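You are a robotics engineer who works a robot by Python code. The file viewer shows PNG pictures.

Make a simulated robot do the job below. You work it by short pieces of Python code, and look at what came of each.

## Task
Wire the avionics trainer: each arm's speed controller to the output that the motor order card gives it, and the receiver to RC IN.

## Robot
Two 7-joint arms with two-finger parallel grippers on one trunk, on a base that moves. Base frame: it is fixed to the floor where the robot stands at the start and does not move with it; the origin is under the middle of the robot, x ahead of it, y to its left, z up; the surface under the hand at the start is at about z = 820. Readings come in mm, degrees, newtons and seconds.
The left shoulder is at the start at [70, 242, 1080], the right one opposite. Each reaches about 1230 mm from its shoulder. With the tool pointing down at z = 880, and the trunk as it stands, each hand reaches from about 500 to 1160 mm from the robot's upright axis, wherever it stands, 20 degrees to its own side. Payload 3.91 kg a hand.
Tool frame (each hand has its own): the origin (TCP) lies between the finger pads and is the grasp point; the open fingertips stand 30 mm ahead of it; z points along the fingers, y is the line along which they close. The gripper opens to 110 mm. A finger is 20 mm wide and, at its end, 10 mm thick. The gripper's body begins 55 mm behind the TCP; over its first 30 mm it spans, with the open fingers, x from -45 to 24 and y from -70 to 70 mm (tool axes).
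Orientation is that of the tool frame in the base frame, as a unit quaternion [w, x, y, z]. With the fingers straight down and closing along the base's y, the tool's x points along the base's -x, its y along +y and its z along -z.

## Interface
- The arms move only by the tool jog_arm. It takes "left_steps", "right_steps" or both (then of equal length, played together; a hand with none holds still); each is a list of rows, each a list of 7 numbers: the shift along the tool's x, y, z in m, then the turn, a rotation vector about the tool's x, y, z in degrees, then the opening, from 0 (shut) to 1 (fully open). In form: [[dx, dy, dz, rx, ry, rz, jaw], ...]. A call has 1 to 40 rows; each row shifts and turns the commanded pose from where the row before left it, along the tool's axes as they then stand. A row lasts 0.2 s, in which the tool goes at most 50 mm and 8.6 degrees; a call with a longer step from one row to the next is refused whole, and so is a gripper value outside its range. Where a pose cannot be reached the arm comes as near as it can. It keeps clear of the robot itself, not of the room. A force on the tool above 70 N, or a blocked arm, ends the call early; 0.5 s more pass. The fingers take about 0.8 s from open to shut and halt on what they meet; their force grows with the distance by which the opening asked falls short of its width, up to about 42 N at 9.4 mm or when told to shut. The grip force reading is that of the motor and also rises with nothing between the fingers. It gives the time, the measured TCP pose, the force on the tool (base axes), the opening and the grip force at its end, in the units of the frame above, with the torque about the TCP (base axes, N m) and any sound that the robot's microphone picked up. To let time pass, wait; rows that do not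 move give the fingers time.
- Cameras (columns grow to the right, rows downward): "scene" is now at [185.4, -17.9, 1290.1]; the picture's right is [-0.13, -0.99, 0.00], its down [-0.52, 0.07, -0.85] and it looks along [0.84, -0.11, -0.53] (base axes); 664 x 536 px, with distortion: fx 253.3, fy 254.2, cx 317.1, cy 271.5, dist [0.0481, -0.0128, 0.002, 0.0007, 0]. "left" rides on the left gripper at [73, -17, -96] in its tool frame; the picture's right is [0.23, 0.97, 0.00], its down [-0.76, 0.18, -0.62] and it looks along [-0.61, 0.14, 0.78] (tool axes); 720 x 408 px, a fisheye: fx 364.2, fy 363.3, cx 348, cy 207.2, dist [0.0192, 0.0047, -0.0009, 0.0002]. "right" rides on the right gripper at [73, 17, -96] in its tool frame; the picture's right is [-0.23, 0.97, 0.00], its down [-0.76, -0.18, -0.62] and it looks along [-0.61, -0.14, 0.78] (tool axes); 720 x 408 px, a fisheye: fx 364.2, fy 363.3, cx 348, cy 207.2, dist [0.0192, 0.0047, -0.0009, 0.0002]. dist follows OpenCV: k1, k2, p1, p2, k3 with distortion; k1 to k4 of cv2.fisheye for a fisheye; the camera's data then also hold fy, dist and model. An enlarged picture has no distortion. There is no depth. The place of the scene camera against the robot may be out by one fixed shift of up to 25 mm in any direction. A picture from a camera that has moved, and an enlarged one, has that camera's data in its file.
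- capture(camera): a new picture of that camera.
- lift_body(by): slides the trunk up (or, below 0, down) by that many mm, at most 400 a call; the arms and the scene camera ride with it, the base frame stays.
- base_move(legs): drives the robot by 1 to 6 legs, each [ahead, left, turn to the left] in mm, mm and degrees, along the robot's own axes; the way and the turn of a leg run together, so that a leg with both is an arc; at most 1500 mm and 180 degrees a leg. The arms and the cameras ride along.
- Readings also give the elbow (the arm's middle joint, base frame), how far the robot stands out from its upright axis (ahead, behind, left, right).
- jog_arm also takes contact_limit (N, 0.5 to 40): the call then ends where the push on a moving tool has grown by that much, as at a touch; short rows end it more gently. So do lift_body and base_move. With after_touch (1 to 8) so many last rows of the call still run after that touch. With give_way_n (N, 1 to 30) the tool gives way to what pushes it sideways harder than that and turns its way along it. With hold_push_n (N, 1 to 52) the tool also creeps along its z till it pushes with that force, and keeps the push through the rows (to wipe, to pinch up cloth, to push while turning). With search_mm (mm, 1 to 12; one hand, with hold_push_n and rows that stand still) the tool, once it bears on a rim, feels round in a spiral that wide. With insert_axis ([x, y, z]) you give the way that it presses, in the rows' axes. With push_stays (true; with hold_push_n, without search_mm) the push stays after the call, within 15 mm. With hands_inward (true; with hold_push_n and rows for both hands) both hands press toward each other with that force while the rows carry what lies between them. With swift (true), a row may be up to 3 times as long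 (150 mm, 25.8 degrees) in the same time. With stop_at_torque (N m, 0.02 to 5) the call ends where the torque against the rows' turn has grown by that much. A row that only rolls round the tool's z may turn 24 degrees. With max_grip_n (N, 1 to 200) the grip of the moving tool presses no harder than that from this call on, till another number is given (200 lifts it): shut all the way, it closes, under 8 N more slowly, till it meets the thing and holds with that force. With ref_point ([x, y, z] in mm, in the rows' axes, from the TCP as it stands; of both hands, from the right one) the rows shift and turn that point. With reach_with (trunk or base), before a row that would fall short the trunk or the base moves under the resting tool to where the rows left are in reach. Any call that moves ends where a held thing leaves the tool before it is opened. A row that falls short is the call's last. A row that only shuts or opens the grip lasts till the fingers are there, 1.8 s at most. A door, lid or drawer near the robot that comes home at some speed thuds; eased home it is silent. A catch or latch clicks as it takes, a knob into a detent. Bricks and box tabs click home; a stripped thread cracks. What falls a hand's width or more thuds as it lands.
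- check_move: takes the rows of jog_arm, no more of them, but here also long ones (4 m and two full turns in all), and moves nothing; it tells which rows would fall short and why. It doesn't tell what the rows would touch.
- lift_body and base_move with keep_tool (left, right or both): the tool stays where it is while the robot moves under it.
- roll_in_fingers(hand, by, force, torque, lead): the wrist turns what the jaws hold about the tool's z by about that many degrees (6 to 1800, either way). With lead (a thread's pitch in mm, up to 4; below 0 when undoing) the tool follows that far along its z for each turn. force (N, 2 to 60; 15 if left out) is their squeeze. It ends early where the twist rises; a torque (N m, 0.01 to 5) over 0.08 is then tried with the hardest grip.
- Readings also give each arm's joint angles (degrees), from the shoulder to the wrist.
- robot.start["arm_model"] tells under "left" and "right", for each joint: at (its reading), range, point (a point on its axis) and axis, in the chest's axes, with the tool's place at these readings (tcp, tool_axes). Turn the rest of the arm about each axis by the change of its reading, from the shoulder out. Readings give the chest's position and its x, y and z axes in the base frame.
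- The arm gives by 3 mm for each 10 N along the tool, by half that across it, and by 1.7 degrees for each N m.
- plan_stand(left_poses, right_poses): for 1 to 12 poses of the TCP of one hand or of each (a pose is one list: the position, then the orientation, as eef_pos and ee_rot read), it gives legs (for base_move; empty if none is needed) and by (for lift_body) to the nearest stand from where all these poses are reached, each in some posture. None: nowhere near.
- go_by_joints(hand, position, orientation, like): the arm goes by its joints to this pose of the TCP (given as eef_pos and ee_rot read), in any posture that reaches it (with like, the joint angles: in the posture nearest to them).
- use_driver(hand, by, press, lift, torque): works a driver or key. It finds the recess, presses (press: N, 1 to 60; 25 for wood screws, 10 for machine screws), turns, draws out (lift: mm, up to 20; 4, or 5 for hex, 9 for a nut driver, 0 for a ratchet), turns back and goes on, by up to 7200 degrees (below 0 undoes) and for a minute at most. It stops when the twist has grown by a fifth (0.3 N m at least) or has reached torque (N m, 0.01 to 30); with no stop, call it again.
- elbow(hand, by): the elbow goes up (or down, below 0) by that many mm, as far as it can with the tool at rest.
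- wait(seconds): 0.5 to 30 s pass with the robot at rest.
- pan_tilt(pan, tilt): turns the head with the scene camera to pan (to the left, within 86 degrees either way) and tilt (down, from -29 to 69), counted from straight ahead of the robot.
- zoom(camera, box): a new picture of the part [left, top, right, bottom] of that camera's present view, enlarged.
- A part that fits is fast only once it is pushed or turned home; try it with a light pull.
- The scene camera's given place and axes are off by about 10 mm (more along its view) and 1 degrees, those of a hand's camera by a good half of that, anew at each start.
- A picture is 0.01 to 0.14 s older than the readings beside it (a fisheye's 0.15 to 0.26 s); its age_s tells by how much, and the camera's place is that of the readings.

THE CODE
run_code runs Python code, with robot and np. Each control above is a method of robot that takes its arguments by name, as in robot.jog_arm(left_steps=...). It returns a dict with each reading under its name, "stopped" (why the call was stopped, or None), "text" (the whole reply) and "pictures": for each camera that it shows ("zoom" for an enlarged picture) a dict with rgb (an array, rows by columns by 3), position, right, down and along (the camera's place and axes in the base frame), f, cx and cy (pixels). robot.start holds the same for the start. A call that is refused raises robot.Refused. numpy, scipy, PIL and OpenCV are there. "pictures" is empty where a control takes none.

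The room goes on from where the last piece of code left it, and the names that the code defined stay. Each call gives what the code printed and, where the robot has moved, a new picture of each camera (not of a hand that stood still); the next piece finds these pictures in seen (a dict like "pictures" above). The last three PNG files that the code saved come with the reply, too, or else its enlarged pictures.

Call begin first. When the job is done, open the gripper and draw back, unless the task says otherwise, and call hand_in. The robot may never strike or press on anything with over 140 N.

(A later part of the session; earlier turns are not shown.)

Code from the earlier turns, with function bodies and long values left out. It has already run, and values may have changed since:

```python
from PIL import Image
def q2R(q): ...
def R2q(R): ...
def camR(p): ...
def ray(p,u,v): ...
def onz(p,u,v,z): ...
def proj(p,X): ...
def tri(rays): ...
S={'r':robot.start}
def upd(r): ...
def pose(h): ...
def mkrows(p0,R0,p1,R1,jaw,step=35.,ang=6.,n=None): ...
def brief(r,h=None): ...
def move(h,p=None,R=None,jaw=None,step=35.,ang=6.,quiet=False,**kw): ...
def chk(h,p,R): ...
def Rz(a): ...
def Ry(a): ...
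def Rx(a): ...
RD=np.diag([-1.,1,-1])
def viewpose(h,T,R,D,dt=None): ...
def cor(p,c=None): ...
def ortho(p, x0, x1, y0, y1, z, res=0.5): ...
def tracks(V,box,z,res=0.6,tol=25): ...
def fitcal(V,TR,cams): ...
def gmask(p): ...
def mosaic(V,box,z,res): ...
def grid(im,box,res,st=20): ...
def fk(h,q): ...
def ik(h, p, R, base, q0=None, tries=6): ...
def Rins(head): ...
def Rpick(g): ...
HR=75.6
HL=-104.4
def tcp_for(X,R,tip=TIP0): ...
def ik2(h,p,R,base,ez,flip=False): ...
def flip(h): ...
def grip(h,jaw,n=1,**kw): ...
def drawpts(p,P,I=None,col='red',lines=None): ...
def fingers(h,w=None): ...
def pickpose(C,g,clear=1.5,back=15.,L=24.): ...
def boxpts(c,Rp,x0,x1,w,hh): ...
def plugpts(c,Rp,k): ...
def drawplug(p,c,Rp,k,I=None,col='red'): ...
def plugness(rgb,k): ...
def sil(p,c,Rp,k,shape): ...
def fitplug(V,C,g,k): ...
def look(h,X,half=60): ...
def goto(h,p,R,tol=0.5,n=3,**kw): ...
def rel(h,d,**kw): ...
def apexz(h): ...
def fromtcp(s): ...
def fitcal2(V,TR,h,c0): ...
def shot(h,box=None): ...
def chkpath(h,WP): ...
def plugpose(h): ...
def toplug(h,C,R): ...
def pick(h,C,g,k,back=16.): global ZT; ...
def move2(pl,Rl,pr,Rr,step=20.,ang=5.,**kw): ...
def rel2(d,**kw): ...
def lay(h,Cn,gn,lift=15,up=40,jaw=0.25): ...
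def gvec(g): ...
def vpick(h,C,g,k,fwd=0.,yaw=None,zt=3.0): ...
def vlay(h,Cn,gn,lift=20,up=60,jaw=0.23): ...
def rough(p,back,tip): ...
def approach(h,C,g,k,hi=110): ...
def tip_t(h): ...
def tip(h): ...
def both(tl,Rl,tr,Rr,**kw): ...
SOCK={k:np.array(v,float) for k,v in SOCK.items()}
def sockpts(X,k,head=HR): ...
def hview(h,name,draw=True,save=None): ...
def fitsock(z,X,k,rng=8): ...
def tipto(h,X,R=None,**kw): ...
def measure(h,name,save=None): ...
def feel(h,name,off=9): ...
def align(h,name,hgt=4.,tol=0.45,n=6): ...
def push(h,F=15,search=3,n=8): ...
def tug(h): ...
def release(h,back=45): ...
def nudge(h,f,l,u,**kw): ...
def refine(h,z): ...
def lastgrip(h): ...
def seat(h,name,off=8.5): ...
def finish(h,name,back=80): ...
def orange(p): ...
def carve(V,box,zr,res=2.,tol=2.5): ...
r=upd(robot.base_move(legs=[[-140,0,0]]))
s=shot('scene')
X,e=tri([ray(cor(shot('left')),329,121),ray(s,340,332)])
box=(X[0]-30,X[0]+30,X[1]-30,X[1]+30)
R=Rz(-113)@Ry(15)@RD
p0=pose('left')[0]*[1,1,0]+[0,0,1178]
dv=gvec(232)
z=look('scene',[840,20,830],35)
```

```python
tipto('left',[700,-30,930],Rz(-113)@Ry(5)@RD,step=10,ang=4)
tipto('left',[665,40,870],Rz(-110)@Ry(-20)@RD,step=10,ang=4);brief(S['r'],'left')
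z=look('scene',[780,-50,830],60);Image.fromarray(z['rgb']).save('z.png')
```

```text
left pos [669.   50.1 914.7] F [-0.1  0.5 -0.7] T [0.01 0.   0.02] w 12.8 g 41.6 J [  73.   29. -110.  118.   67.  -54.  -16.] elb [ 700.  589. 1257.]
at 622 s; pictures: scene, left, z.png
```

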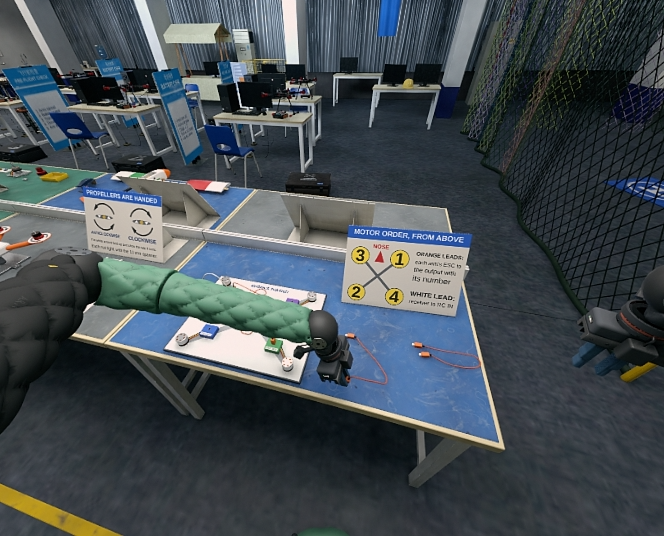

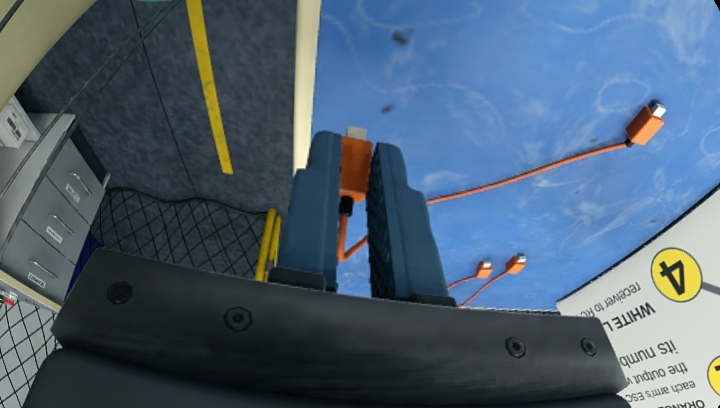

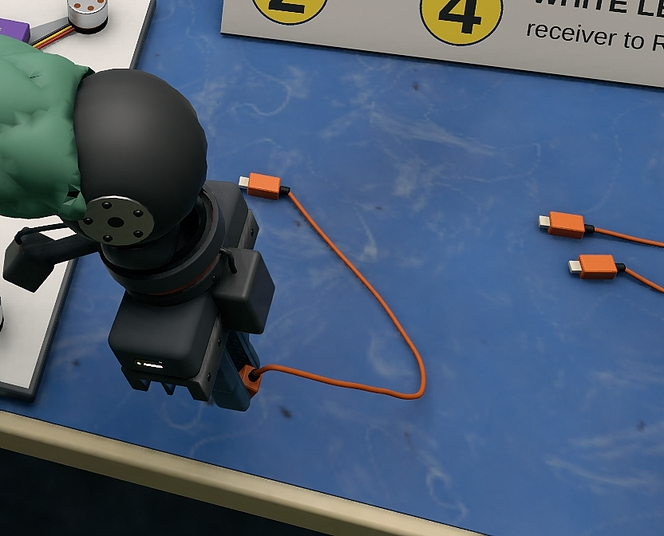

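```python
C,g=rough(shot('left'),(629,144),(663,104))
Rv=Rz(g)@RD
move('right',[760,-200,1080],Rz(100)@RD,jaw=0.26)
move('right',[C[0]+5,C[1]-20,960],Rv)
if vpick('right',C,g,'o',yaw=g,zt=2.5):
    rel('right',[0,0,8],step=5)
    vlay('right',[C[0]+8,C[1]-8],35,lift=8,up=40)
    z=look('right',C,75);C,g=fitplug(z,C+[8,-8,0],38,'o');drawplug(z,C,Rz(g),'o').save('z.png')
    rel('right',[0,-40,90])
```

```text
rough [848.59   4.29 826.  ] 78.97646117663248
right pos [ 760.2 -199.5 1077.9] F [ 0.2 -0.2 -0.2] T [0.03 0.01 0.  ] w 28.8 g 0.1 J [ 69.  67. -83. 127.  75. -85. -39.] elb [ 474. -614. 1327.]
   err [ 0.2  0.5 -2.1] [ 0.    0.   -0.02]
right pos [854.3 -15.3 961.8] F [ 0.   0.6 -0.1] T [ 0.01 -0.01  0.01] w 28.8 g 0.0 J [ 63.  42. -84. 109.  66. -85. -11.] elb [ 626. -462. 1220.]
   err [0.71 0.41 1.8 ] [-0.16  0.02  0.15]
right pos [848.8   3.4 876.4] F [-0.7 -0.7 -0.1] T [0.01 0.   0.04] w 28.8 g 0.0 J [ 59.  38. -88. 104.  61. -80. -11.] elb [ 623. -435. 1179.]
   err [ 0.21 -0.89  1.4 ] [-0.16  0.02  0.15]
plug [849.21   2.93  76.75] fill 0.946
right pos [848.    4.9 853.1] F [ 0.2 -0.7  0.5] T [ 0.01  0.   -0.01] w 28.8 g 0.1 J [ 58.  38. -88. 102.  60. -78.  -9.] elb [ 622. -430. 1169.]
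   err [-1.21  1.97  0.6 ] [-0.11 -0.23 -0.24]
right pos [847.5   4.4 852.6] F [-0.9  0.1 -0.1] T [0.01 0.01 0.01] w 13.0 g 42.5 J [ 58.  38. -88. 102.  60. -78.  -9.] elb [ 622. -430. 1169.]
right pos [846.5   5.  859.6] F [ 0.1  0.1 -0.6] T [ 0.   -0.01  0.  ] w 13.0 g 42.0 J [ 58.  38. -88. 103.  60. -78.  -9.] elb [ 622. -432. 1177.]
   err [-1.   0.6 -1. ] [0. 0. 0.]
right pos [858.6  -3.8 861.1] F [-0.3  0.  -0.3] T [-0.03 -0.03  0.01] w 13.0 g 41.6 J [ 53.  38. -81. 102.  59. -82.  29.] elb [ 606. -435. 1148.]
   err [ 1.21 -0.74  0.49] [0.02 0.44 0.01]
right pos [857.9  -3.  853.2] F [0.9 0.5 0.6] T [ 0.    0.   -0.01] w 13.0 g 41.6 J [ 53.  38. -82. 101.  58. -81.  29.] elb [ 602. -428. 1143.]
STOPPED stopped in row 7 (right hand): the force on the tool changed by as much as was asked; the commanded pose now lies on the row's line, as far along as the tool got
   err [0.5 0.6 3. ] [0.11 0.03 0.  ]
right pos [857.2  -2.1 893.3] F [-0.6  0.6  0.7] T [-0.01  0.01 -0.03] w 25.8 g 0.1 J [ 54.  38. -80. 104.  59. -84.  30.] elb [ 609. -435. 1159.]
   err [-0.5  2.8  1.1] [0. 0. 0.]
plug [856.06  -4.26  34.67] fill 0.916
right pos [856.1 -41.4 982.9] F [ 1.1 -0.3  0.1] T [-0.03 -0.02 -0.03] w 25.8 g 0.1 J [ 59.  44. -77. 111.  65. -89.  30.] elb [ 602. -478. 1204.]
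   err [-1.1  0.7 -0.4] [-0.32  0.26  0.14]
at 639 s; pictures: scene, right, v.png, z.png
```

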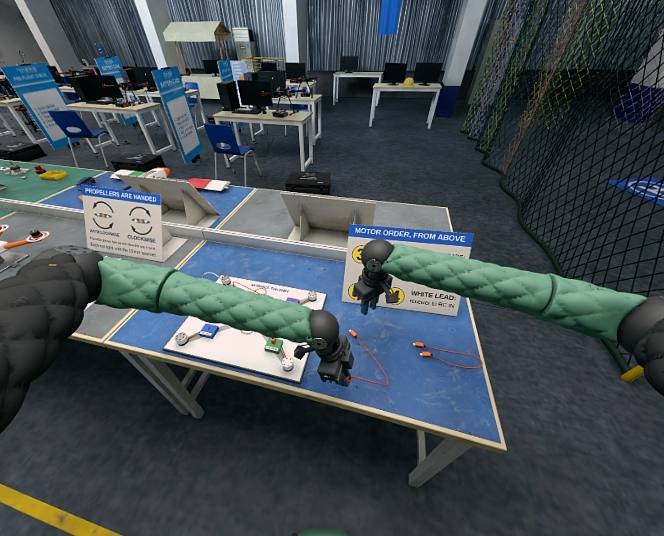

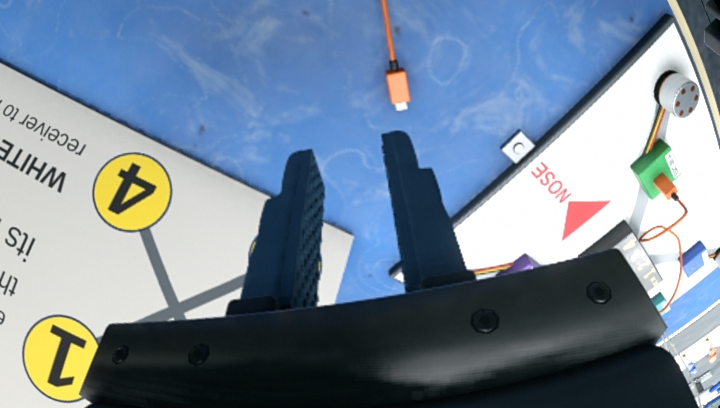

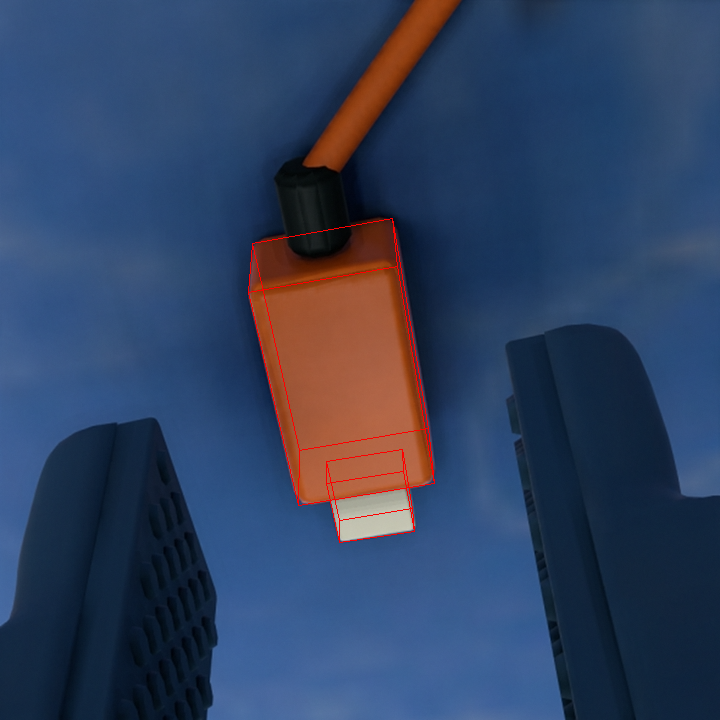

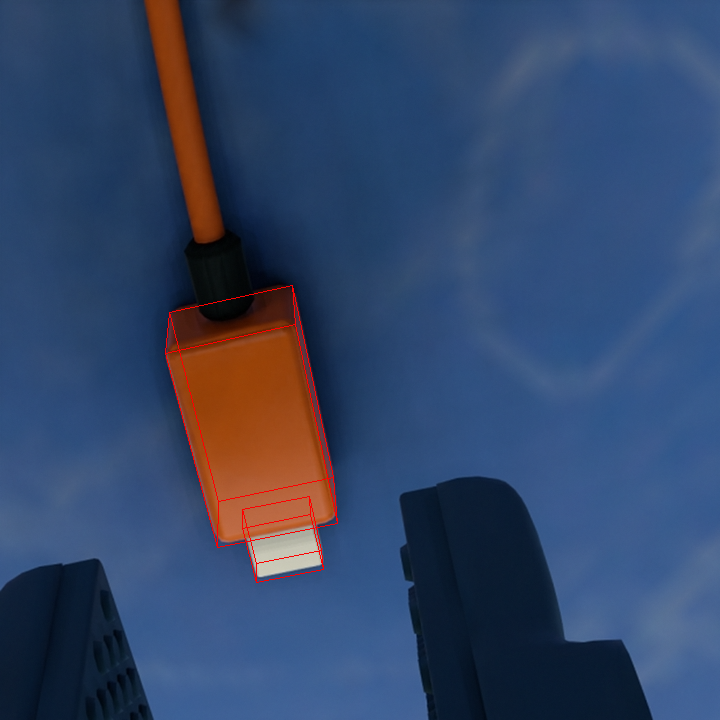

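```python
move('right',[780,-200,1050],Rz(120)@RD,ang=8,quiet=True)
r=upd(robot.elbow(hand='right',by=60))
move('right',[760,-200,1040],Rz(200)@Ry(20)@RD,ang=8)
p,R=pickpose(C,g)
move('right',p+[-20,-80,130],R,jaw=0.27)
C,g=approach('right',C,g,'o',hi=70)
if pick('right',C,g,'o'):
    refine('right',lastgrip('right'))
    rel('right',[-10,0,30],step=10)
    ok=both([700,130,950],Rins(HL),[810,-40,950],Rz(205)@Ry(30)@RD,step=15)
    if ok: ok=both([750,180,970],Rins(HL),[780,-10,970],Rz(140)@Ry(-5)@RD)
    if ok: ok=both([830,240,1000],Rins(HL),[800,45,1000],Rins(HR))
    z=look('scene',tip('right')/2+tip('left')/2,70);Image.fromarray(z['rgb']).save('z.png')
```

```text
right pos [ 759.6 -199.3 1040.6] F [0.1 0.  0. ] T [ 0.   -0.03 -0.02] w 25.8 g 0.0 J [  82.   71. -107.  132.   55.  -60. -130.] elb [ 452. -628. 1372.]
   err [-0.4  0.7  0.6] [-0.15  0.09 -0.02]
right pos [817.8 -98.  975.7] F [-0.3  0.2 -0.6] T [ 0.03 -0.02  0.01] w 29.6 g 0.1 J [  62.   64.  -99.  125.    3.  -33. -109.] elb [ 478. -601. 1278.]
   err [-0.3  -1.32 -1.2 ] [-0.2   0.14  0.15]
every row is in reach
right pos [838.1 -14.2 881.6] F [0.1 0.4 0. ] T [-0.02  0.    0.  ] w 29.6 g 0.1 J [  53.   52.  -96.  115.   -7.  -36. -104.] elb [ 532. -529. 1190.]
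   err [ 0.    2.48 -0.3 ] [ 0.04 -0.1  -0.19]
plug [855.27  -5.15  34.61] fill 0.957
right pos [837.  -18.  849.6] F [-0.1  0.9 -0.3] T [-0.01 -0.03 -0.04] w 29.6 g 0.1 J [  50.   51.  -95.  112.  -10.  -34. -102.] elb [ 525. -526. 1172.]
   err [ 0.53  0.12 -2.3 ] [ 0.04 -0.1  -0.12]
plug [856.19  -3.8   34.83] fill 0.938
right pos [837.2 -16.3 845.2] F [-0.6  0.3  0. ] T [0.   0.01 0.01] w 29.6 g 0.1 J [  50.   51.  -95.  112.  -10.  -34. -102.] elb [ 524. -526. 1169.]
STOPPED stopped in row 11 (right hand): the force on the tool changed by as much as was asked; the commanded pose now lies on the row's line, as far along as the tool got
   err [0.3 1.4 2.4] [0. 0. 0.]
touch apex z 819.8743160847894
plug [855.6   -3.24  34.79] fill 0.924
  trim [-0.16  0.13  1.14] 0.27
plug [856.67  -3.73  34.76] fill 0.947
  trim [-1.1   0.25 -1.16] 0.51
plug [855.29  -4.5   34.8 ] fill 0.921
  trim [-0.46 -0.23  0.84] 0.37
right pos [837.5 -17.4 846.7] F [-0.7  0.3  1.6] T [-0.02 -0.06  0.03] w 12.9 g 41.7 J [  50.   51.  -96.  112.  -10.  -34. -103.] elb [ 525. -526. 1172.]
in hand [-3.88  0.06 29.9 ] front gap 3.7664431921576913 apex clear 1.3413690206044748
right refine [-0.51 -0.16]
right pos [827.4 -18.3 876.7] F [-0.4  0.2 -0.2] T [0.02 0.01 0.02] w 12.9 g 41.9 J [  52.   52.  -96.  116.   -7.  -36. -104.] elb [ 524. -533. 1187.]
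   err [-0.1 -0.9  0. ] [0.05 0.18 0.04]
left pos [704.8 149.5 991.5] F [ 0.2  1.  -0.6] T [0.   0.03 0.  ] w 12.8 g 41.8 J [  75.   46. -105.  124.   84.  -44.  -33.] elb [ 620.  724. 1299.]
right pos [784.1 -50.3 984.9] F [ 0.4  0.5 -1. ] T [0.   0.03 0.01] w 12.9 g 42.2 J [  71.   55. -103.  129.   34.  -60. -115.] elb [ 561. -554. 1296.]
left pos [ 754.4  203.7 1008. ] F [ 0.2 -0.2  0.4] T [-0.02  0.02  0.03] w 12.8 g 41.8 J [  76.   51. -103.  120.   94.  -46.  -44.] elb [ 592.  752. 1317.]
right pos [ 774.9   -9.2 1015. ] F [0.  0.  0.7] T [ 0.    0.01 -0.04] w 12.9 g 41.8 J [ 70.  46. -90. 120.  74. -82. -65.] elb [ 621. -488. 1274.]
left pos [ 836.5  257.8 1042.4] F [ 0.   0.4 -0.2] T [-0.01 -0.01 -0.04] w 12.8 g 42.0 J [ 79.  53. -99. 111. 106. -53. -57.] elb [ 586.  764. 1335.]
right pos [ 797.1   25.5 1042.6] F [ 0.6  0.3 -0.7] T [-0.03  0.    0.01] w 12.9 g 41.8 J [ 57.  52. -76. 123.  70. -55.  -8.] elb [ 546. -534. 1217.]
at 671 s; pictures: scene, right, left, right_grip.png, z.png
```

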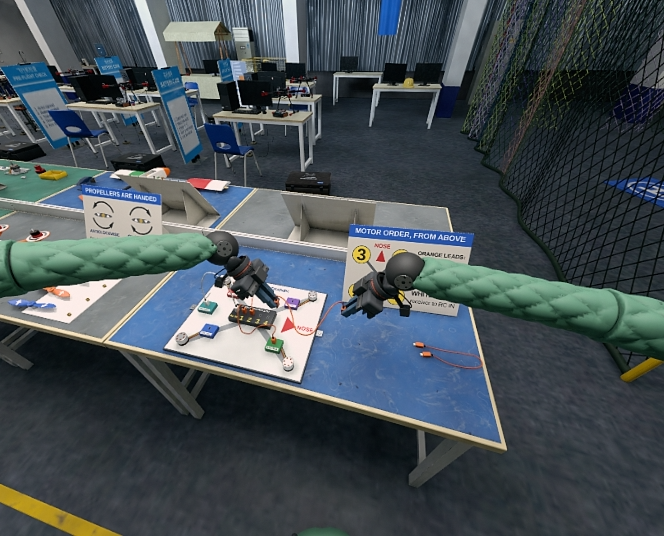

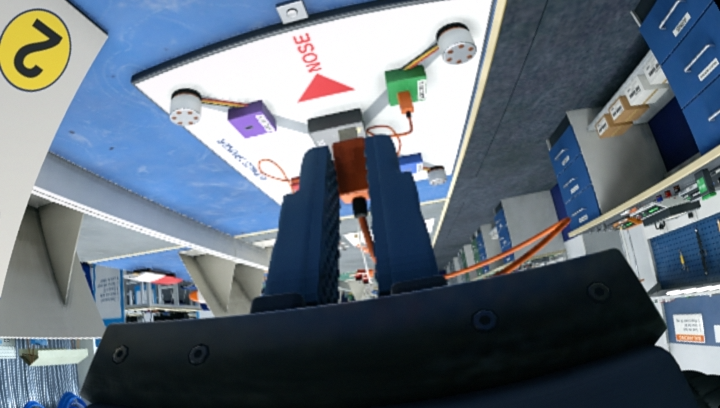

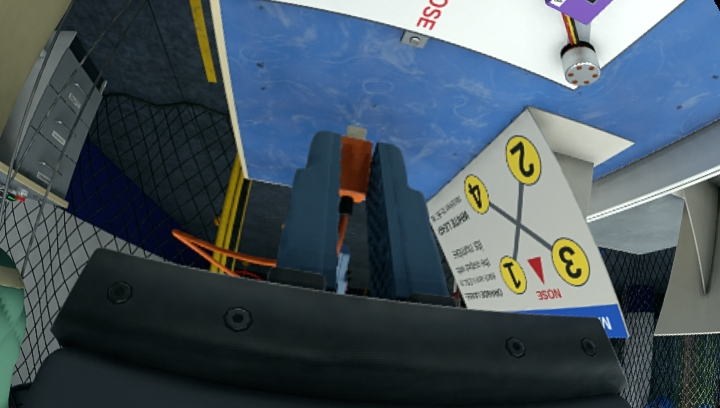

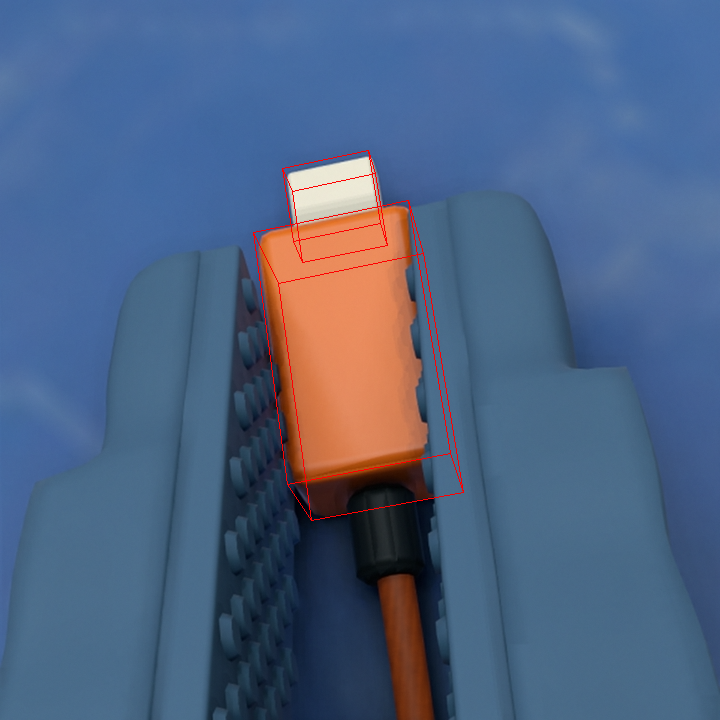

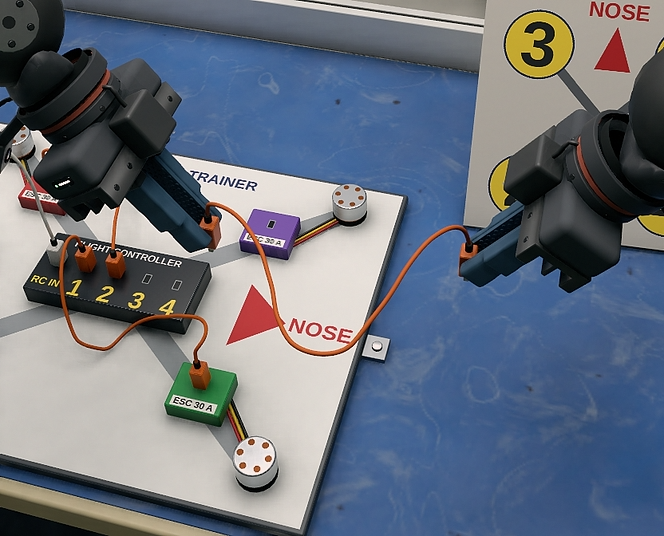

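```python
SOCK['purple']=np.array([987.5,215.5,849.8])
ok=both([980,225,960],Rins(HL),[870,60,980],Rins(HR))
if ok: ok=both(SOCK['purple']+[0,0,45],Rins(HL),[870,60,950],Rins(HR),step=12)
r=tipto('left',SOCK['purple']+[0,0,12],step=5,contact_limit=4)
X,yaw,sc=measure('left','purple')
z=look('scene',tip('right')/2+tip('left')/2+[0,60,0],60);Image.fromarray(z['rgb']).save('z.png')
```

```text
left pos [ 986.9  247.3 1001. ] F [-0.3  0.3  0.1] T [-0.04  0.    0.01] w 12.8 g 42.2 J [ 76.  41. -96.  88. 114. -58. -70.] elb [ 652.  683. 1304.]
right pos [ 863.9   38.2 1020. ] F [ 0.5  0.  -0.6] T [-0.01  0.   -0.03] w 12.9 g 41.5 J [ 58.  47. -77. 114.  73. -54. -13.] elb [ 578. -501. 1212.]
left pos [992.1 235.5 936.2] F [-1.1  0.2 -0.1] T [-0.01  0.    0.  ] w 12.8 g 42.3 J [ 72.  38. -97.  83. 112. -55. -73.] elb [ 663.  661. 1272.]
right pos [866.8  39.8 991.2] F [-0.2 -0.6 -1. ] T [ 0.    0.   -0.02] w 12.9 g 41.7 J [ 56.  46. -77. 112.  72. -52. -15.] elb [ 580. -495. 1197.]
left purple socket [987.85 215.84 849.8 ] yaw 75.2 score 0.64 socket-tip (fwd,left,up) [ -0.53  -0.57 -11.43]
at 678 s; pictures: scene, right, left, left.png, z.png
```

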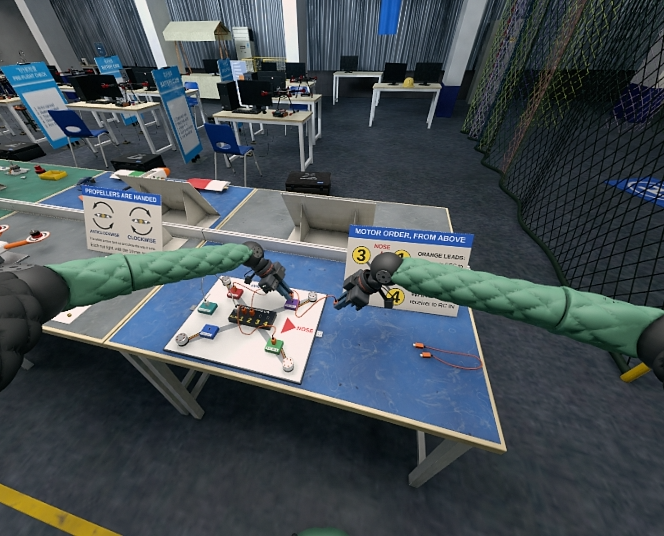

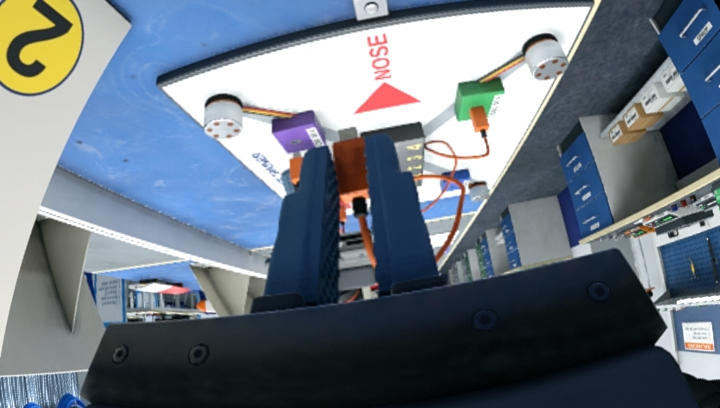

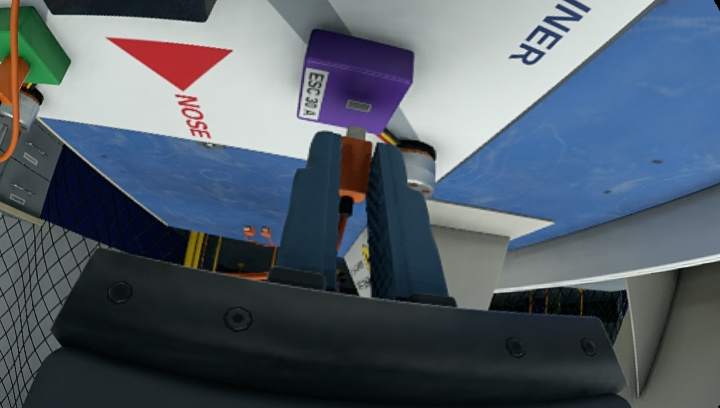

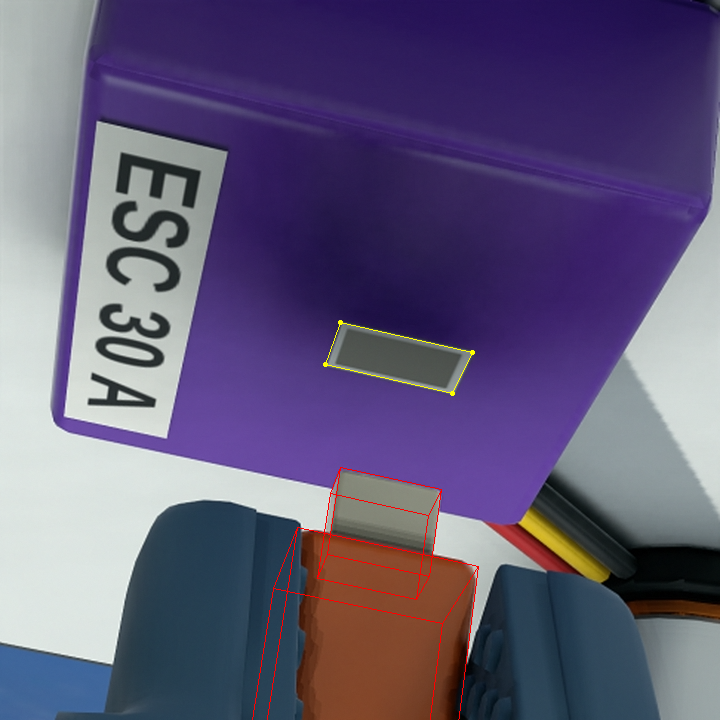

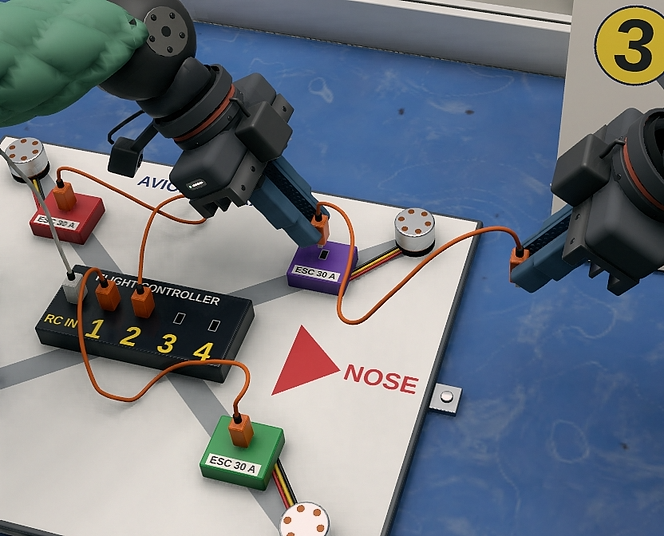

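```python
seat('left','purple',off=9.5)
```

```text
left purple socket [987.84 215.84 849.8 ] yaw 75.1 score 0.64 socket-tip (fwd,left,up) [ -0.53  -0.58 -11.43]
left pos [989.9 226.9 889.6] F [-0.4  0.3 -0.4] T [-0.05  0.02 -0.01] w 12.8 g 42.2 J [ 69.  36. -97.  80. 112. -54. -76.] elb [ 666.  646. 1244.]
STOPPED stopped in row 14 (left hand): the force on the tool changed by as much as was asked; the commanded pose now lies on the row's line, as far along as the tool got
   err [-0.1 -0.6  4.2] [0. 0. 0.]
tip at touch [984.57 206.18 849.03]
left purple socket [987.06 214.32 849.03] yaw 75.6 score 0.93 socket-tip (fwd,left,up) [-8.5   0.38  0.  ]
left pos [992.2 236.1 892.3] F [-0.4 -0.2  0.8] T [ 0.   -0.02 -0.01] w 12.8 g 41.9 J [ 69.  37. -96.  79. 113. -55. -77.] elb [ 662.  650. 1241.]
STOPPED stopped in row 4 (left hand): the force on the tool changed by as much as was asked; the commanded pose now lies on the row's line, as far along as the tool got
   err [1.1 1.2 7.4] [0. 0. 0.]
tip-socket [-0.19  1.06  2.7 ]
at 685 s; pictures: scene, left, left.png, in.png
```

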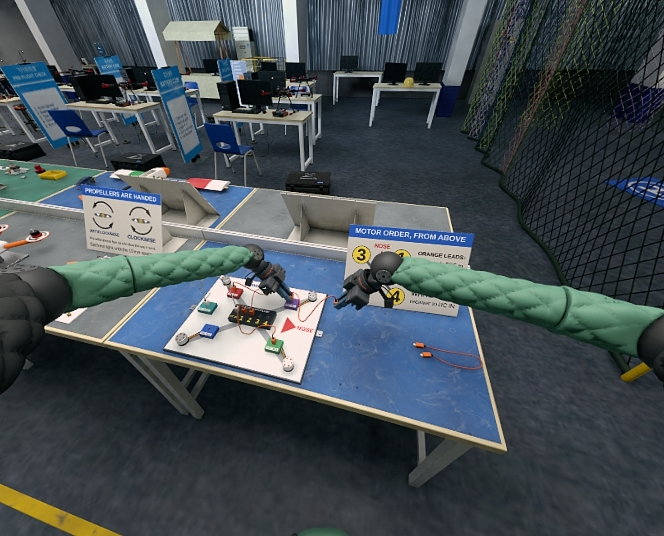

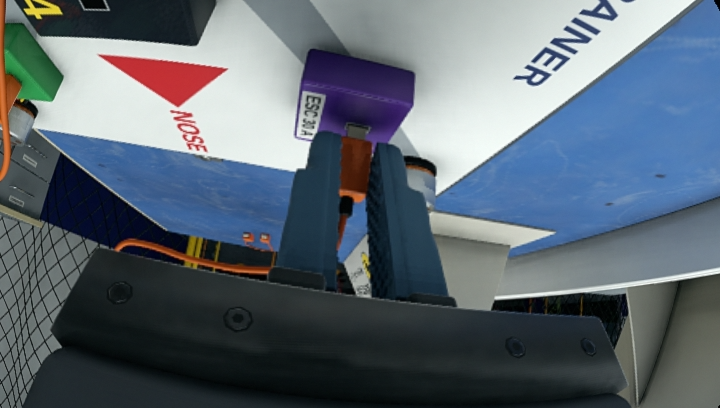

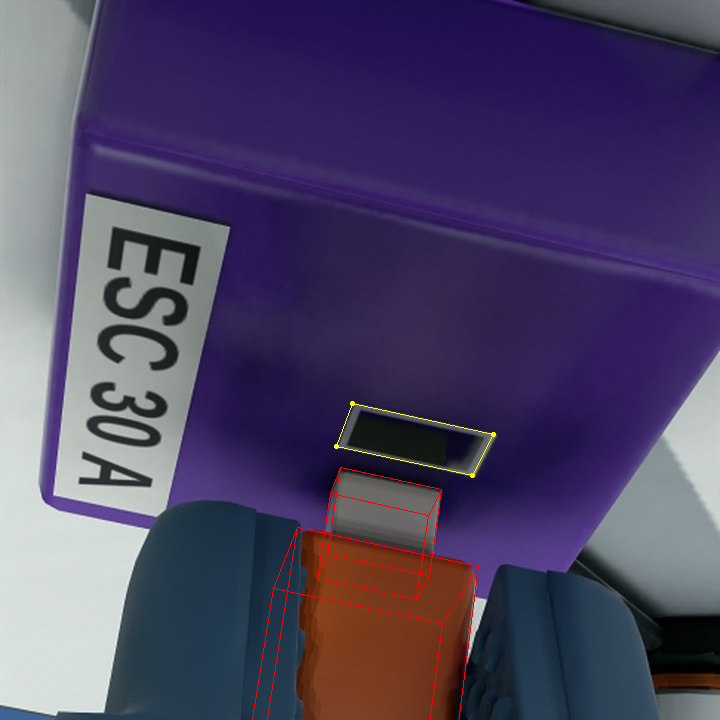

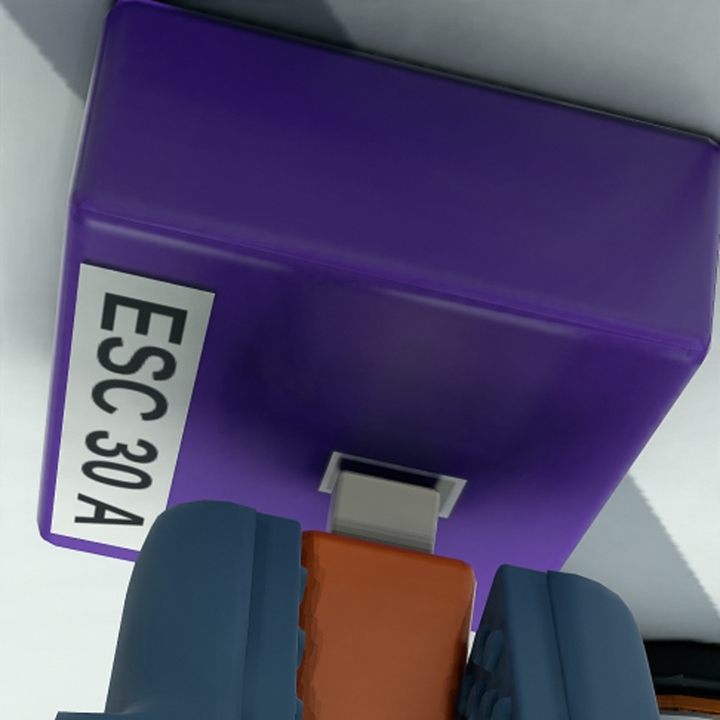

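```python
nudge('left',0,0,0.8);nudge('left',-1.0,0.3,0)
if finish('left','purple',back=70):
    rel('left',[30,0,140],step=15)
    rel('left',[30,160,60])
z=look('scene',[950,220,880],60);Image.fromarray(z['rgb']).save('z.png')
```

```text
["left joints allow a turn about the tool's z of: [90.0, -270.0]", 'the left tool went since the first touch: [0.6, 0.9, -5.8]', 'heard: snap', 'stopped in row 8 (left hand): it sank and bears again, or is held from two sides; the commanded pose is now the measured one']
left pos [992.7 236.9 881.7] F [-1.7 -0.1  2.8] T [-0.04  0.01 -0.03] w 12.8 g 41.9 J [ 67.  36. -94.  78. 114. -55. -79.] elb [ 656.  648. 1234.]
STOPPED stopped in row 8 (left hand): it sank and bears again, or is held from two sides; the commanded pose is now the measured one
  >> heard: snap
depth [ 0.01  0.38 -7.07]
left pos [992.6 236.8 881.8] F [-0.1  0.7 -1.8] T [ 0.1   0.01 -0.03] w 12.8 g 41.5 J [ 67.  36. -94.  78. 114. -55. -79.] elb [ 658.  647. 1231.]
STOPPED stopped in row 5 (left hand): the force on the tool changed by as much as was asked; the commanded pose now lies on the row's line, as far along as the tool got
   err [-0.1 -0.1 -2.9] [0.27 0.07 0.05]
tug: held [-0.13  0.08  0.  ]
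left pos [1006.2  277.7  938.6] F [-0.4  0.8  1. ] T [ 0.   -0.03 -0.02] w 23.7 g 0.1 J [ 70.  40. -93.  80. 115. -59. -79.] elb [ 647.  677. 1260.]
   err [ 1.86  0.03 -0.1 ] [0. 0. 0.]
left pos [1034.1  278.6 1077.1] F [-0.5 -0.2  0.2] T [ 0.03 -0.04  0.02] w 23.7 g 0.1 J [ 78.  42. -91.  83. 118. -66. -73.] elb [ 659.  690. 1320.]
   err [-2.1  0.9 -1.5] [0. 0. 0.]
left pos [1061.1  438.  1135.8] F [ 0.7  0.6 -0.2] T [-0.01 -0.01  0.01] w 23.7 g 0.1 J [ 81.  48. -88.  75. 122. -77. -84.] elb [ 620.  740. 1354.]
   err [-3.  -0.6 -1.3] [-0.09 -0.07  0.03]
at 699 s; pictures: scene, left, home.png, z.png
```

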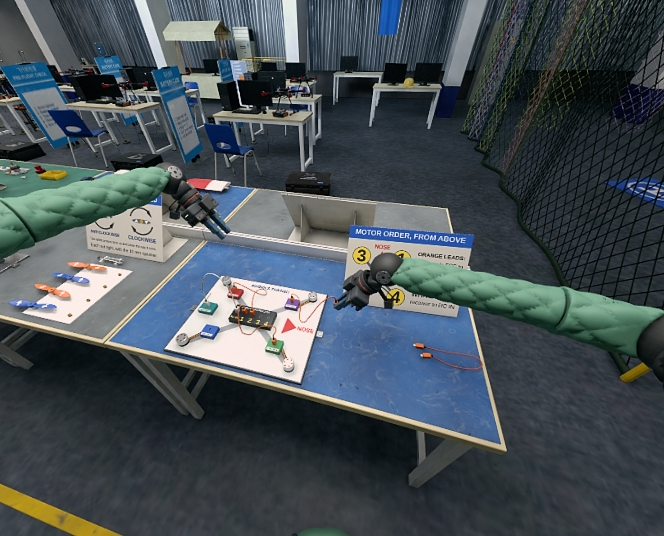

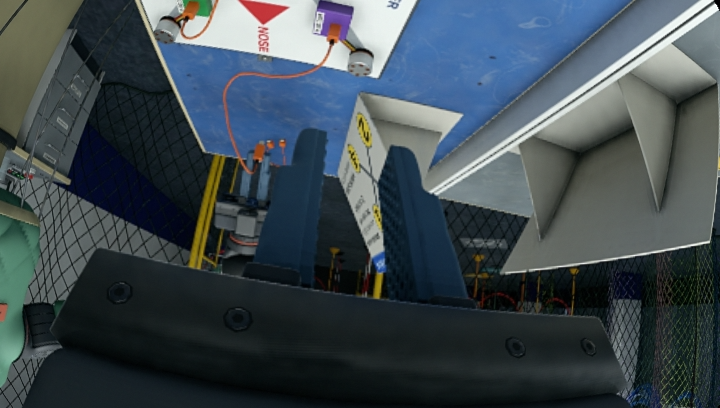

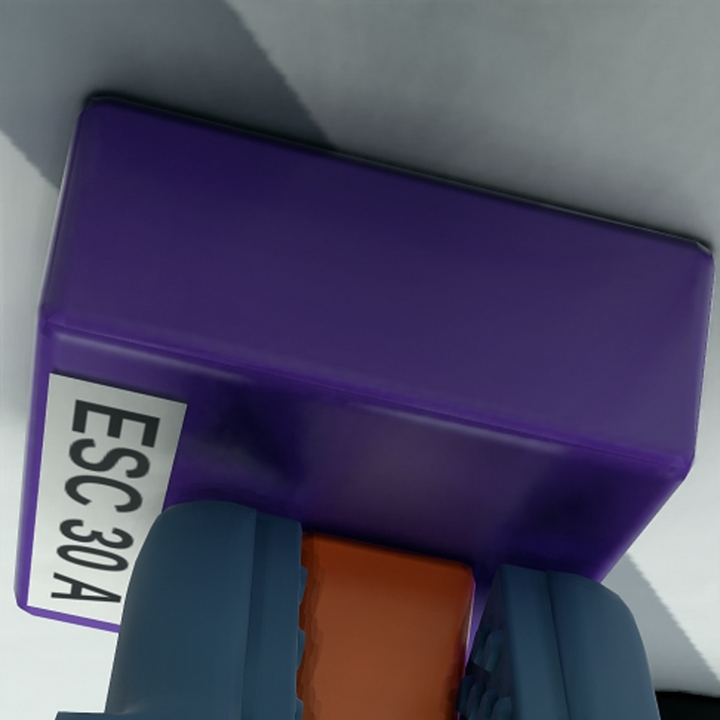

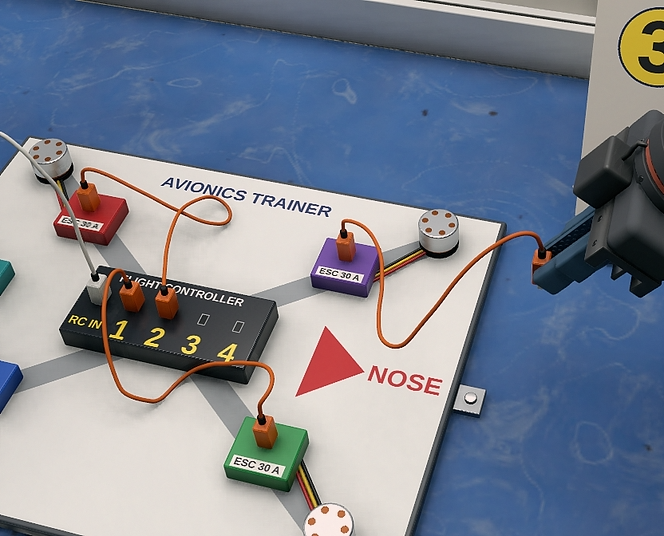

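```python
r=upd(robot.elbow(hand='right',by=70))
for X in [[840,130,985],[835,220,985],[860,300,975],[905,320,950]]:
    tipto('right',X,step=12)
brief(S['r'],'right')
z=look('scene',[950,290,900],55);Image.fromarray(z['rgb']).save('z.png');f=shot('left');Image.fromarray(f['rgb']).save('l.png')
```

```text
right pos [899.8 302.1 991.5] F [ 0.6 -0.5 -0.8] T [0.01 0.01 0.  ] w 12.9 g 41.7 J [ 68.  21. -90.  97.  66. -49.   2.] elb [ 722. -282. 1217.]
at 708 s; pictures: scene, right, z.png, l.png
```

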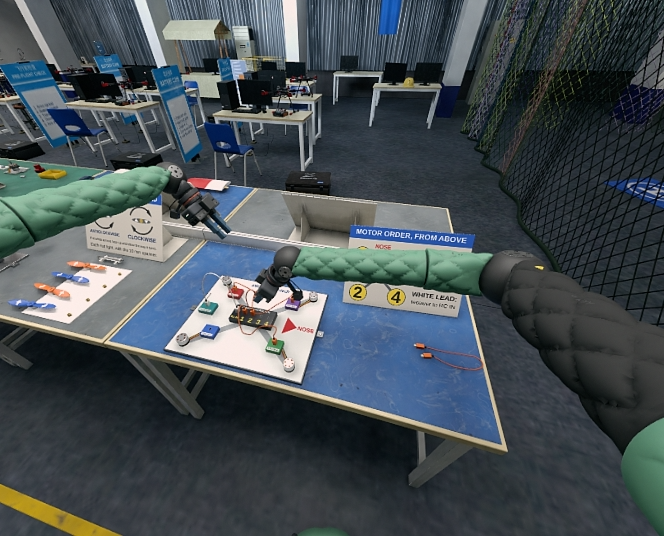

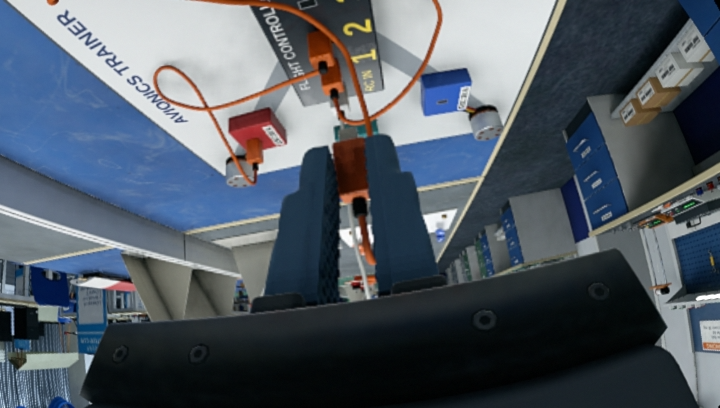

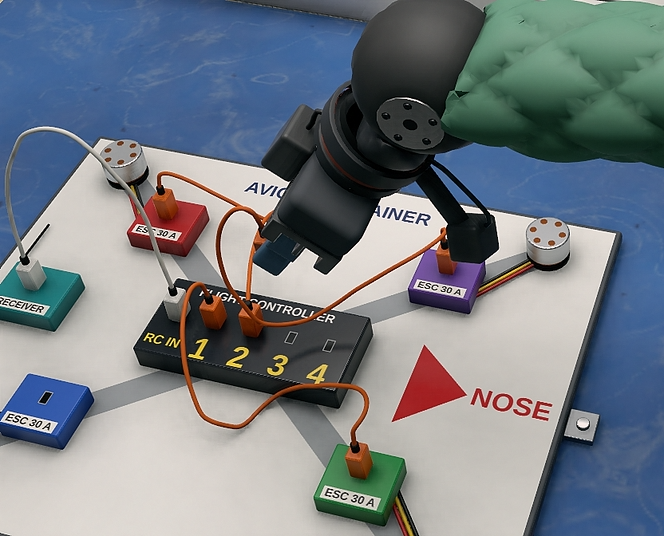

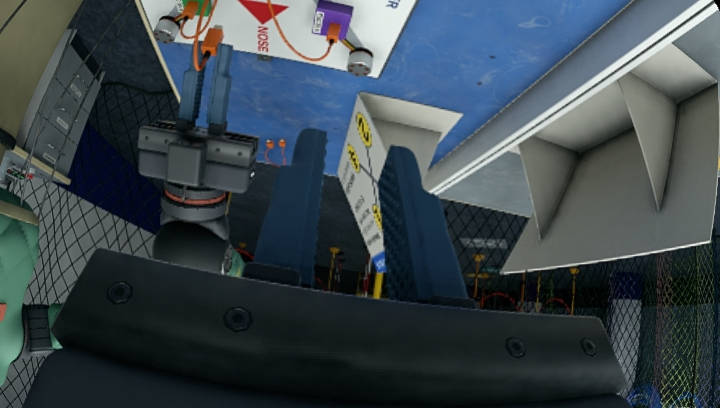

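```python
r=tipto('right',[800,325,945],step=8,contact_limit=2.5)
if not r['stopped']: r=tipto('right',[742,335,935],step=5,contact_limit=2)
brief(S['r'],'right')
z=look('scene',[870,290,900],60);Image.fromarray(z['rgb']).save('z.png')
move('left',[1000,400,1150],Rz(HL)@Ry(10)@RD)
```

```text
right pos [735.2 312.9 975.6] F [-0.2 -0.2  0.2] T [ 0.02 -0.02  0.01] w 12.9 g 42.1 J [ 62.  22. -93. 114.  48. -55.  22.] elb [ 694. -293. 1167.]
left pos [1000.7  400.9 1152.3] F [ 0.5  0.5 -0.7] T [ 0.   -0.03 -0.01] w 23.7 g 0.1 J [  94.   46. -104.   97.   83.  -85.  -53.] elb [ 637.  722. 1443.]
   err [0.7 0.9 2.3] [ 0.02 -0.3   0.02]
at 717 s; pictures: scene, right, left, z.png
```

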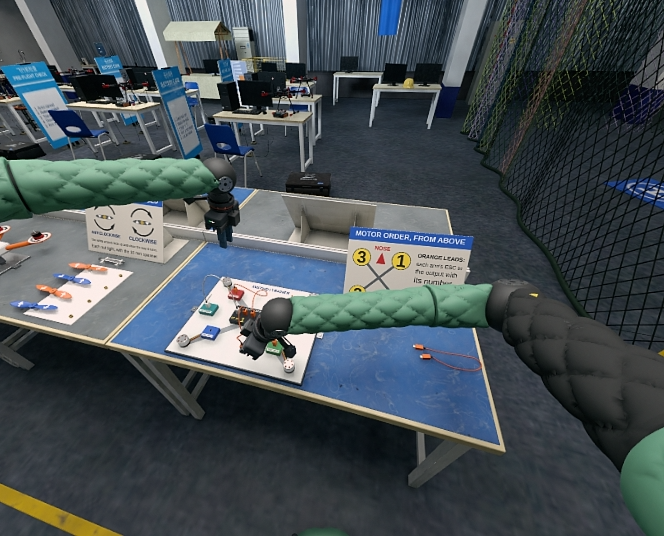

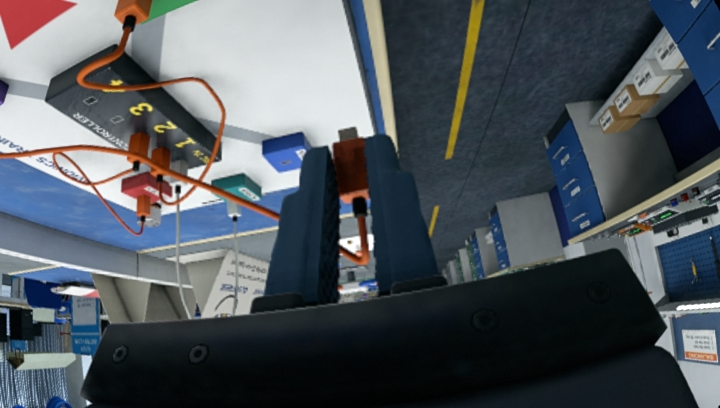

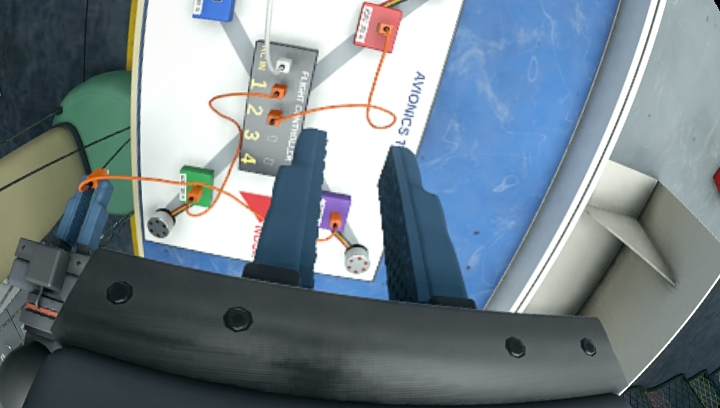

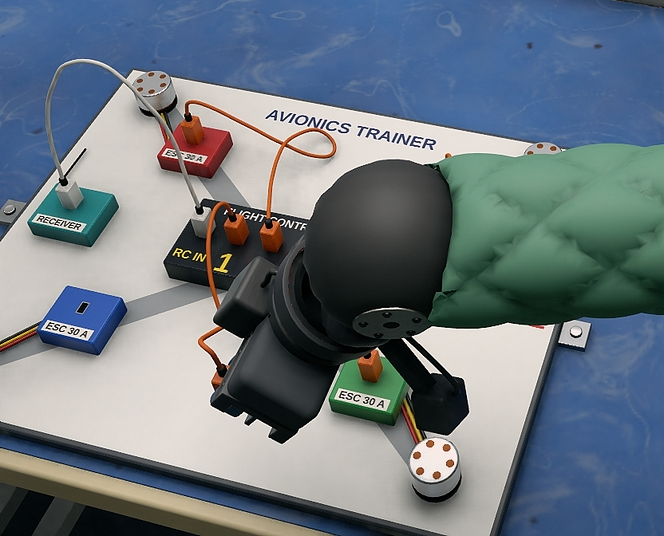

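```python
move('left',[1090,420,1120],Rz(HL-35)@Ry(0)@RD)
tipto('right',[830,340,945],step=8)
a=shot('left');Image.fromarray(a['rgb']).save('l1.png');a=shot('right');Image.fromarray(a['rgb']).save('r1.png')
tipto('right',[905,328,935],step=8)
z=look('scene',[930,290,900],55);Image.fromarray(z['rgb']).save('z.png')
```

```text
left pos [1090.6  420.  1118.4] F [ 0.5  0.4 -0.8] T [ 0.01  0.   -0.01] w 23.7 g 0.2 J [  89.   42.  -99.   80.   90.  -80. -102.] elb [ 665.  690. 1406.]
   err [ 0.6  0.  -1.6] [ 0.03  0.25 -0.1 ]
at 725 s; pictures: scene, right, left, l1.png, r1.png, z.png
```

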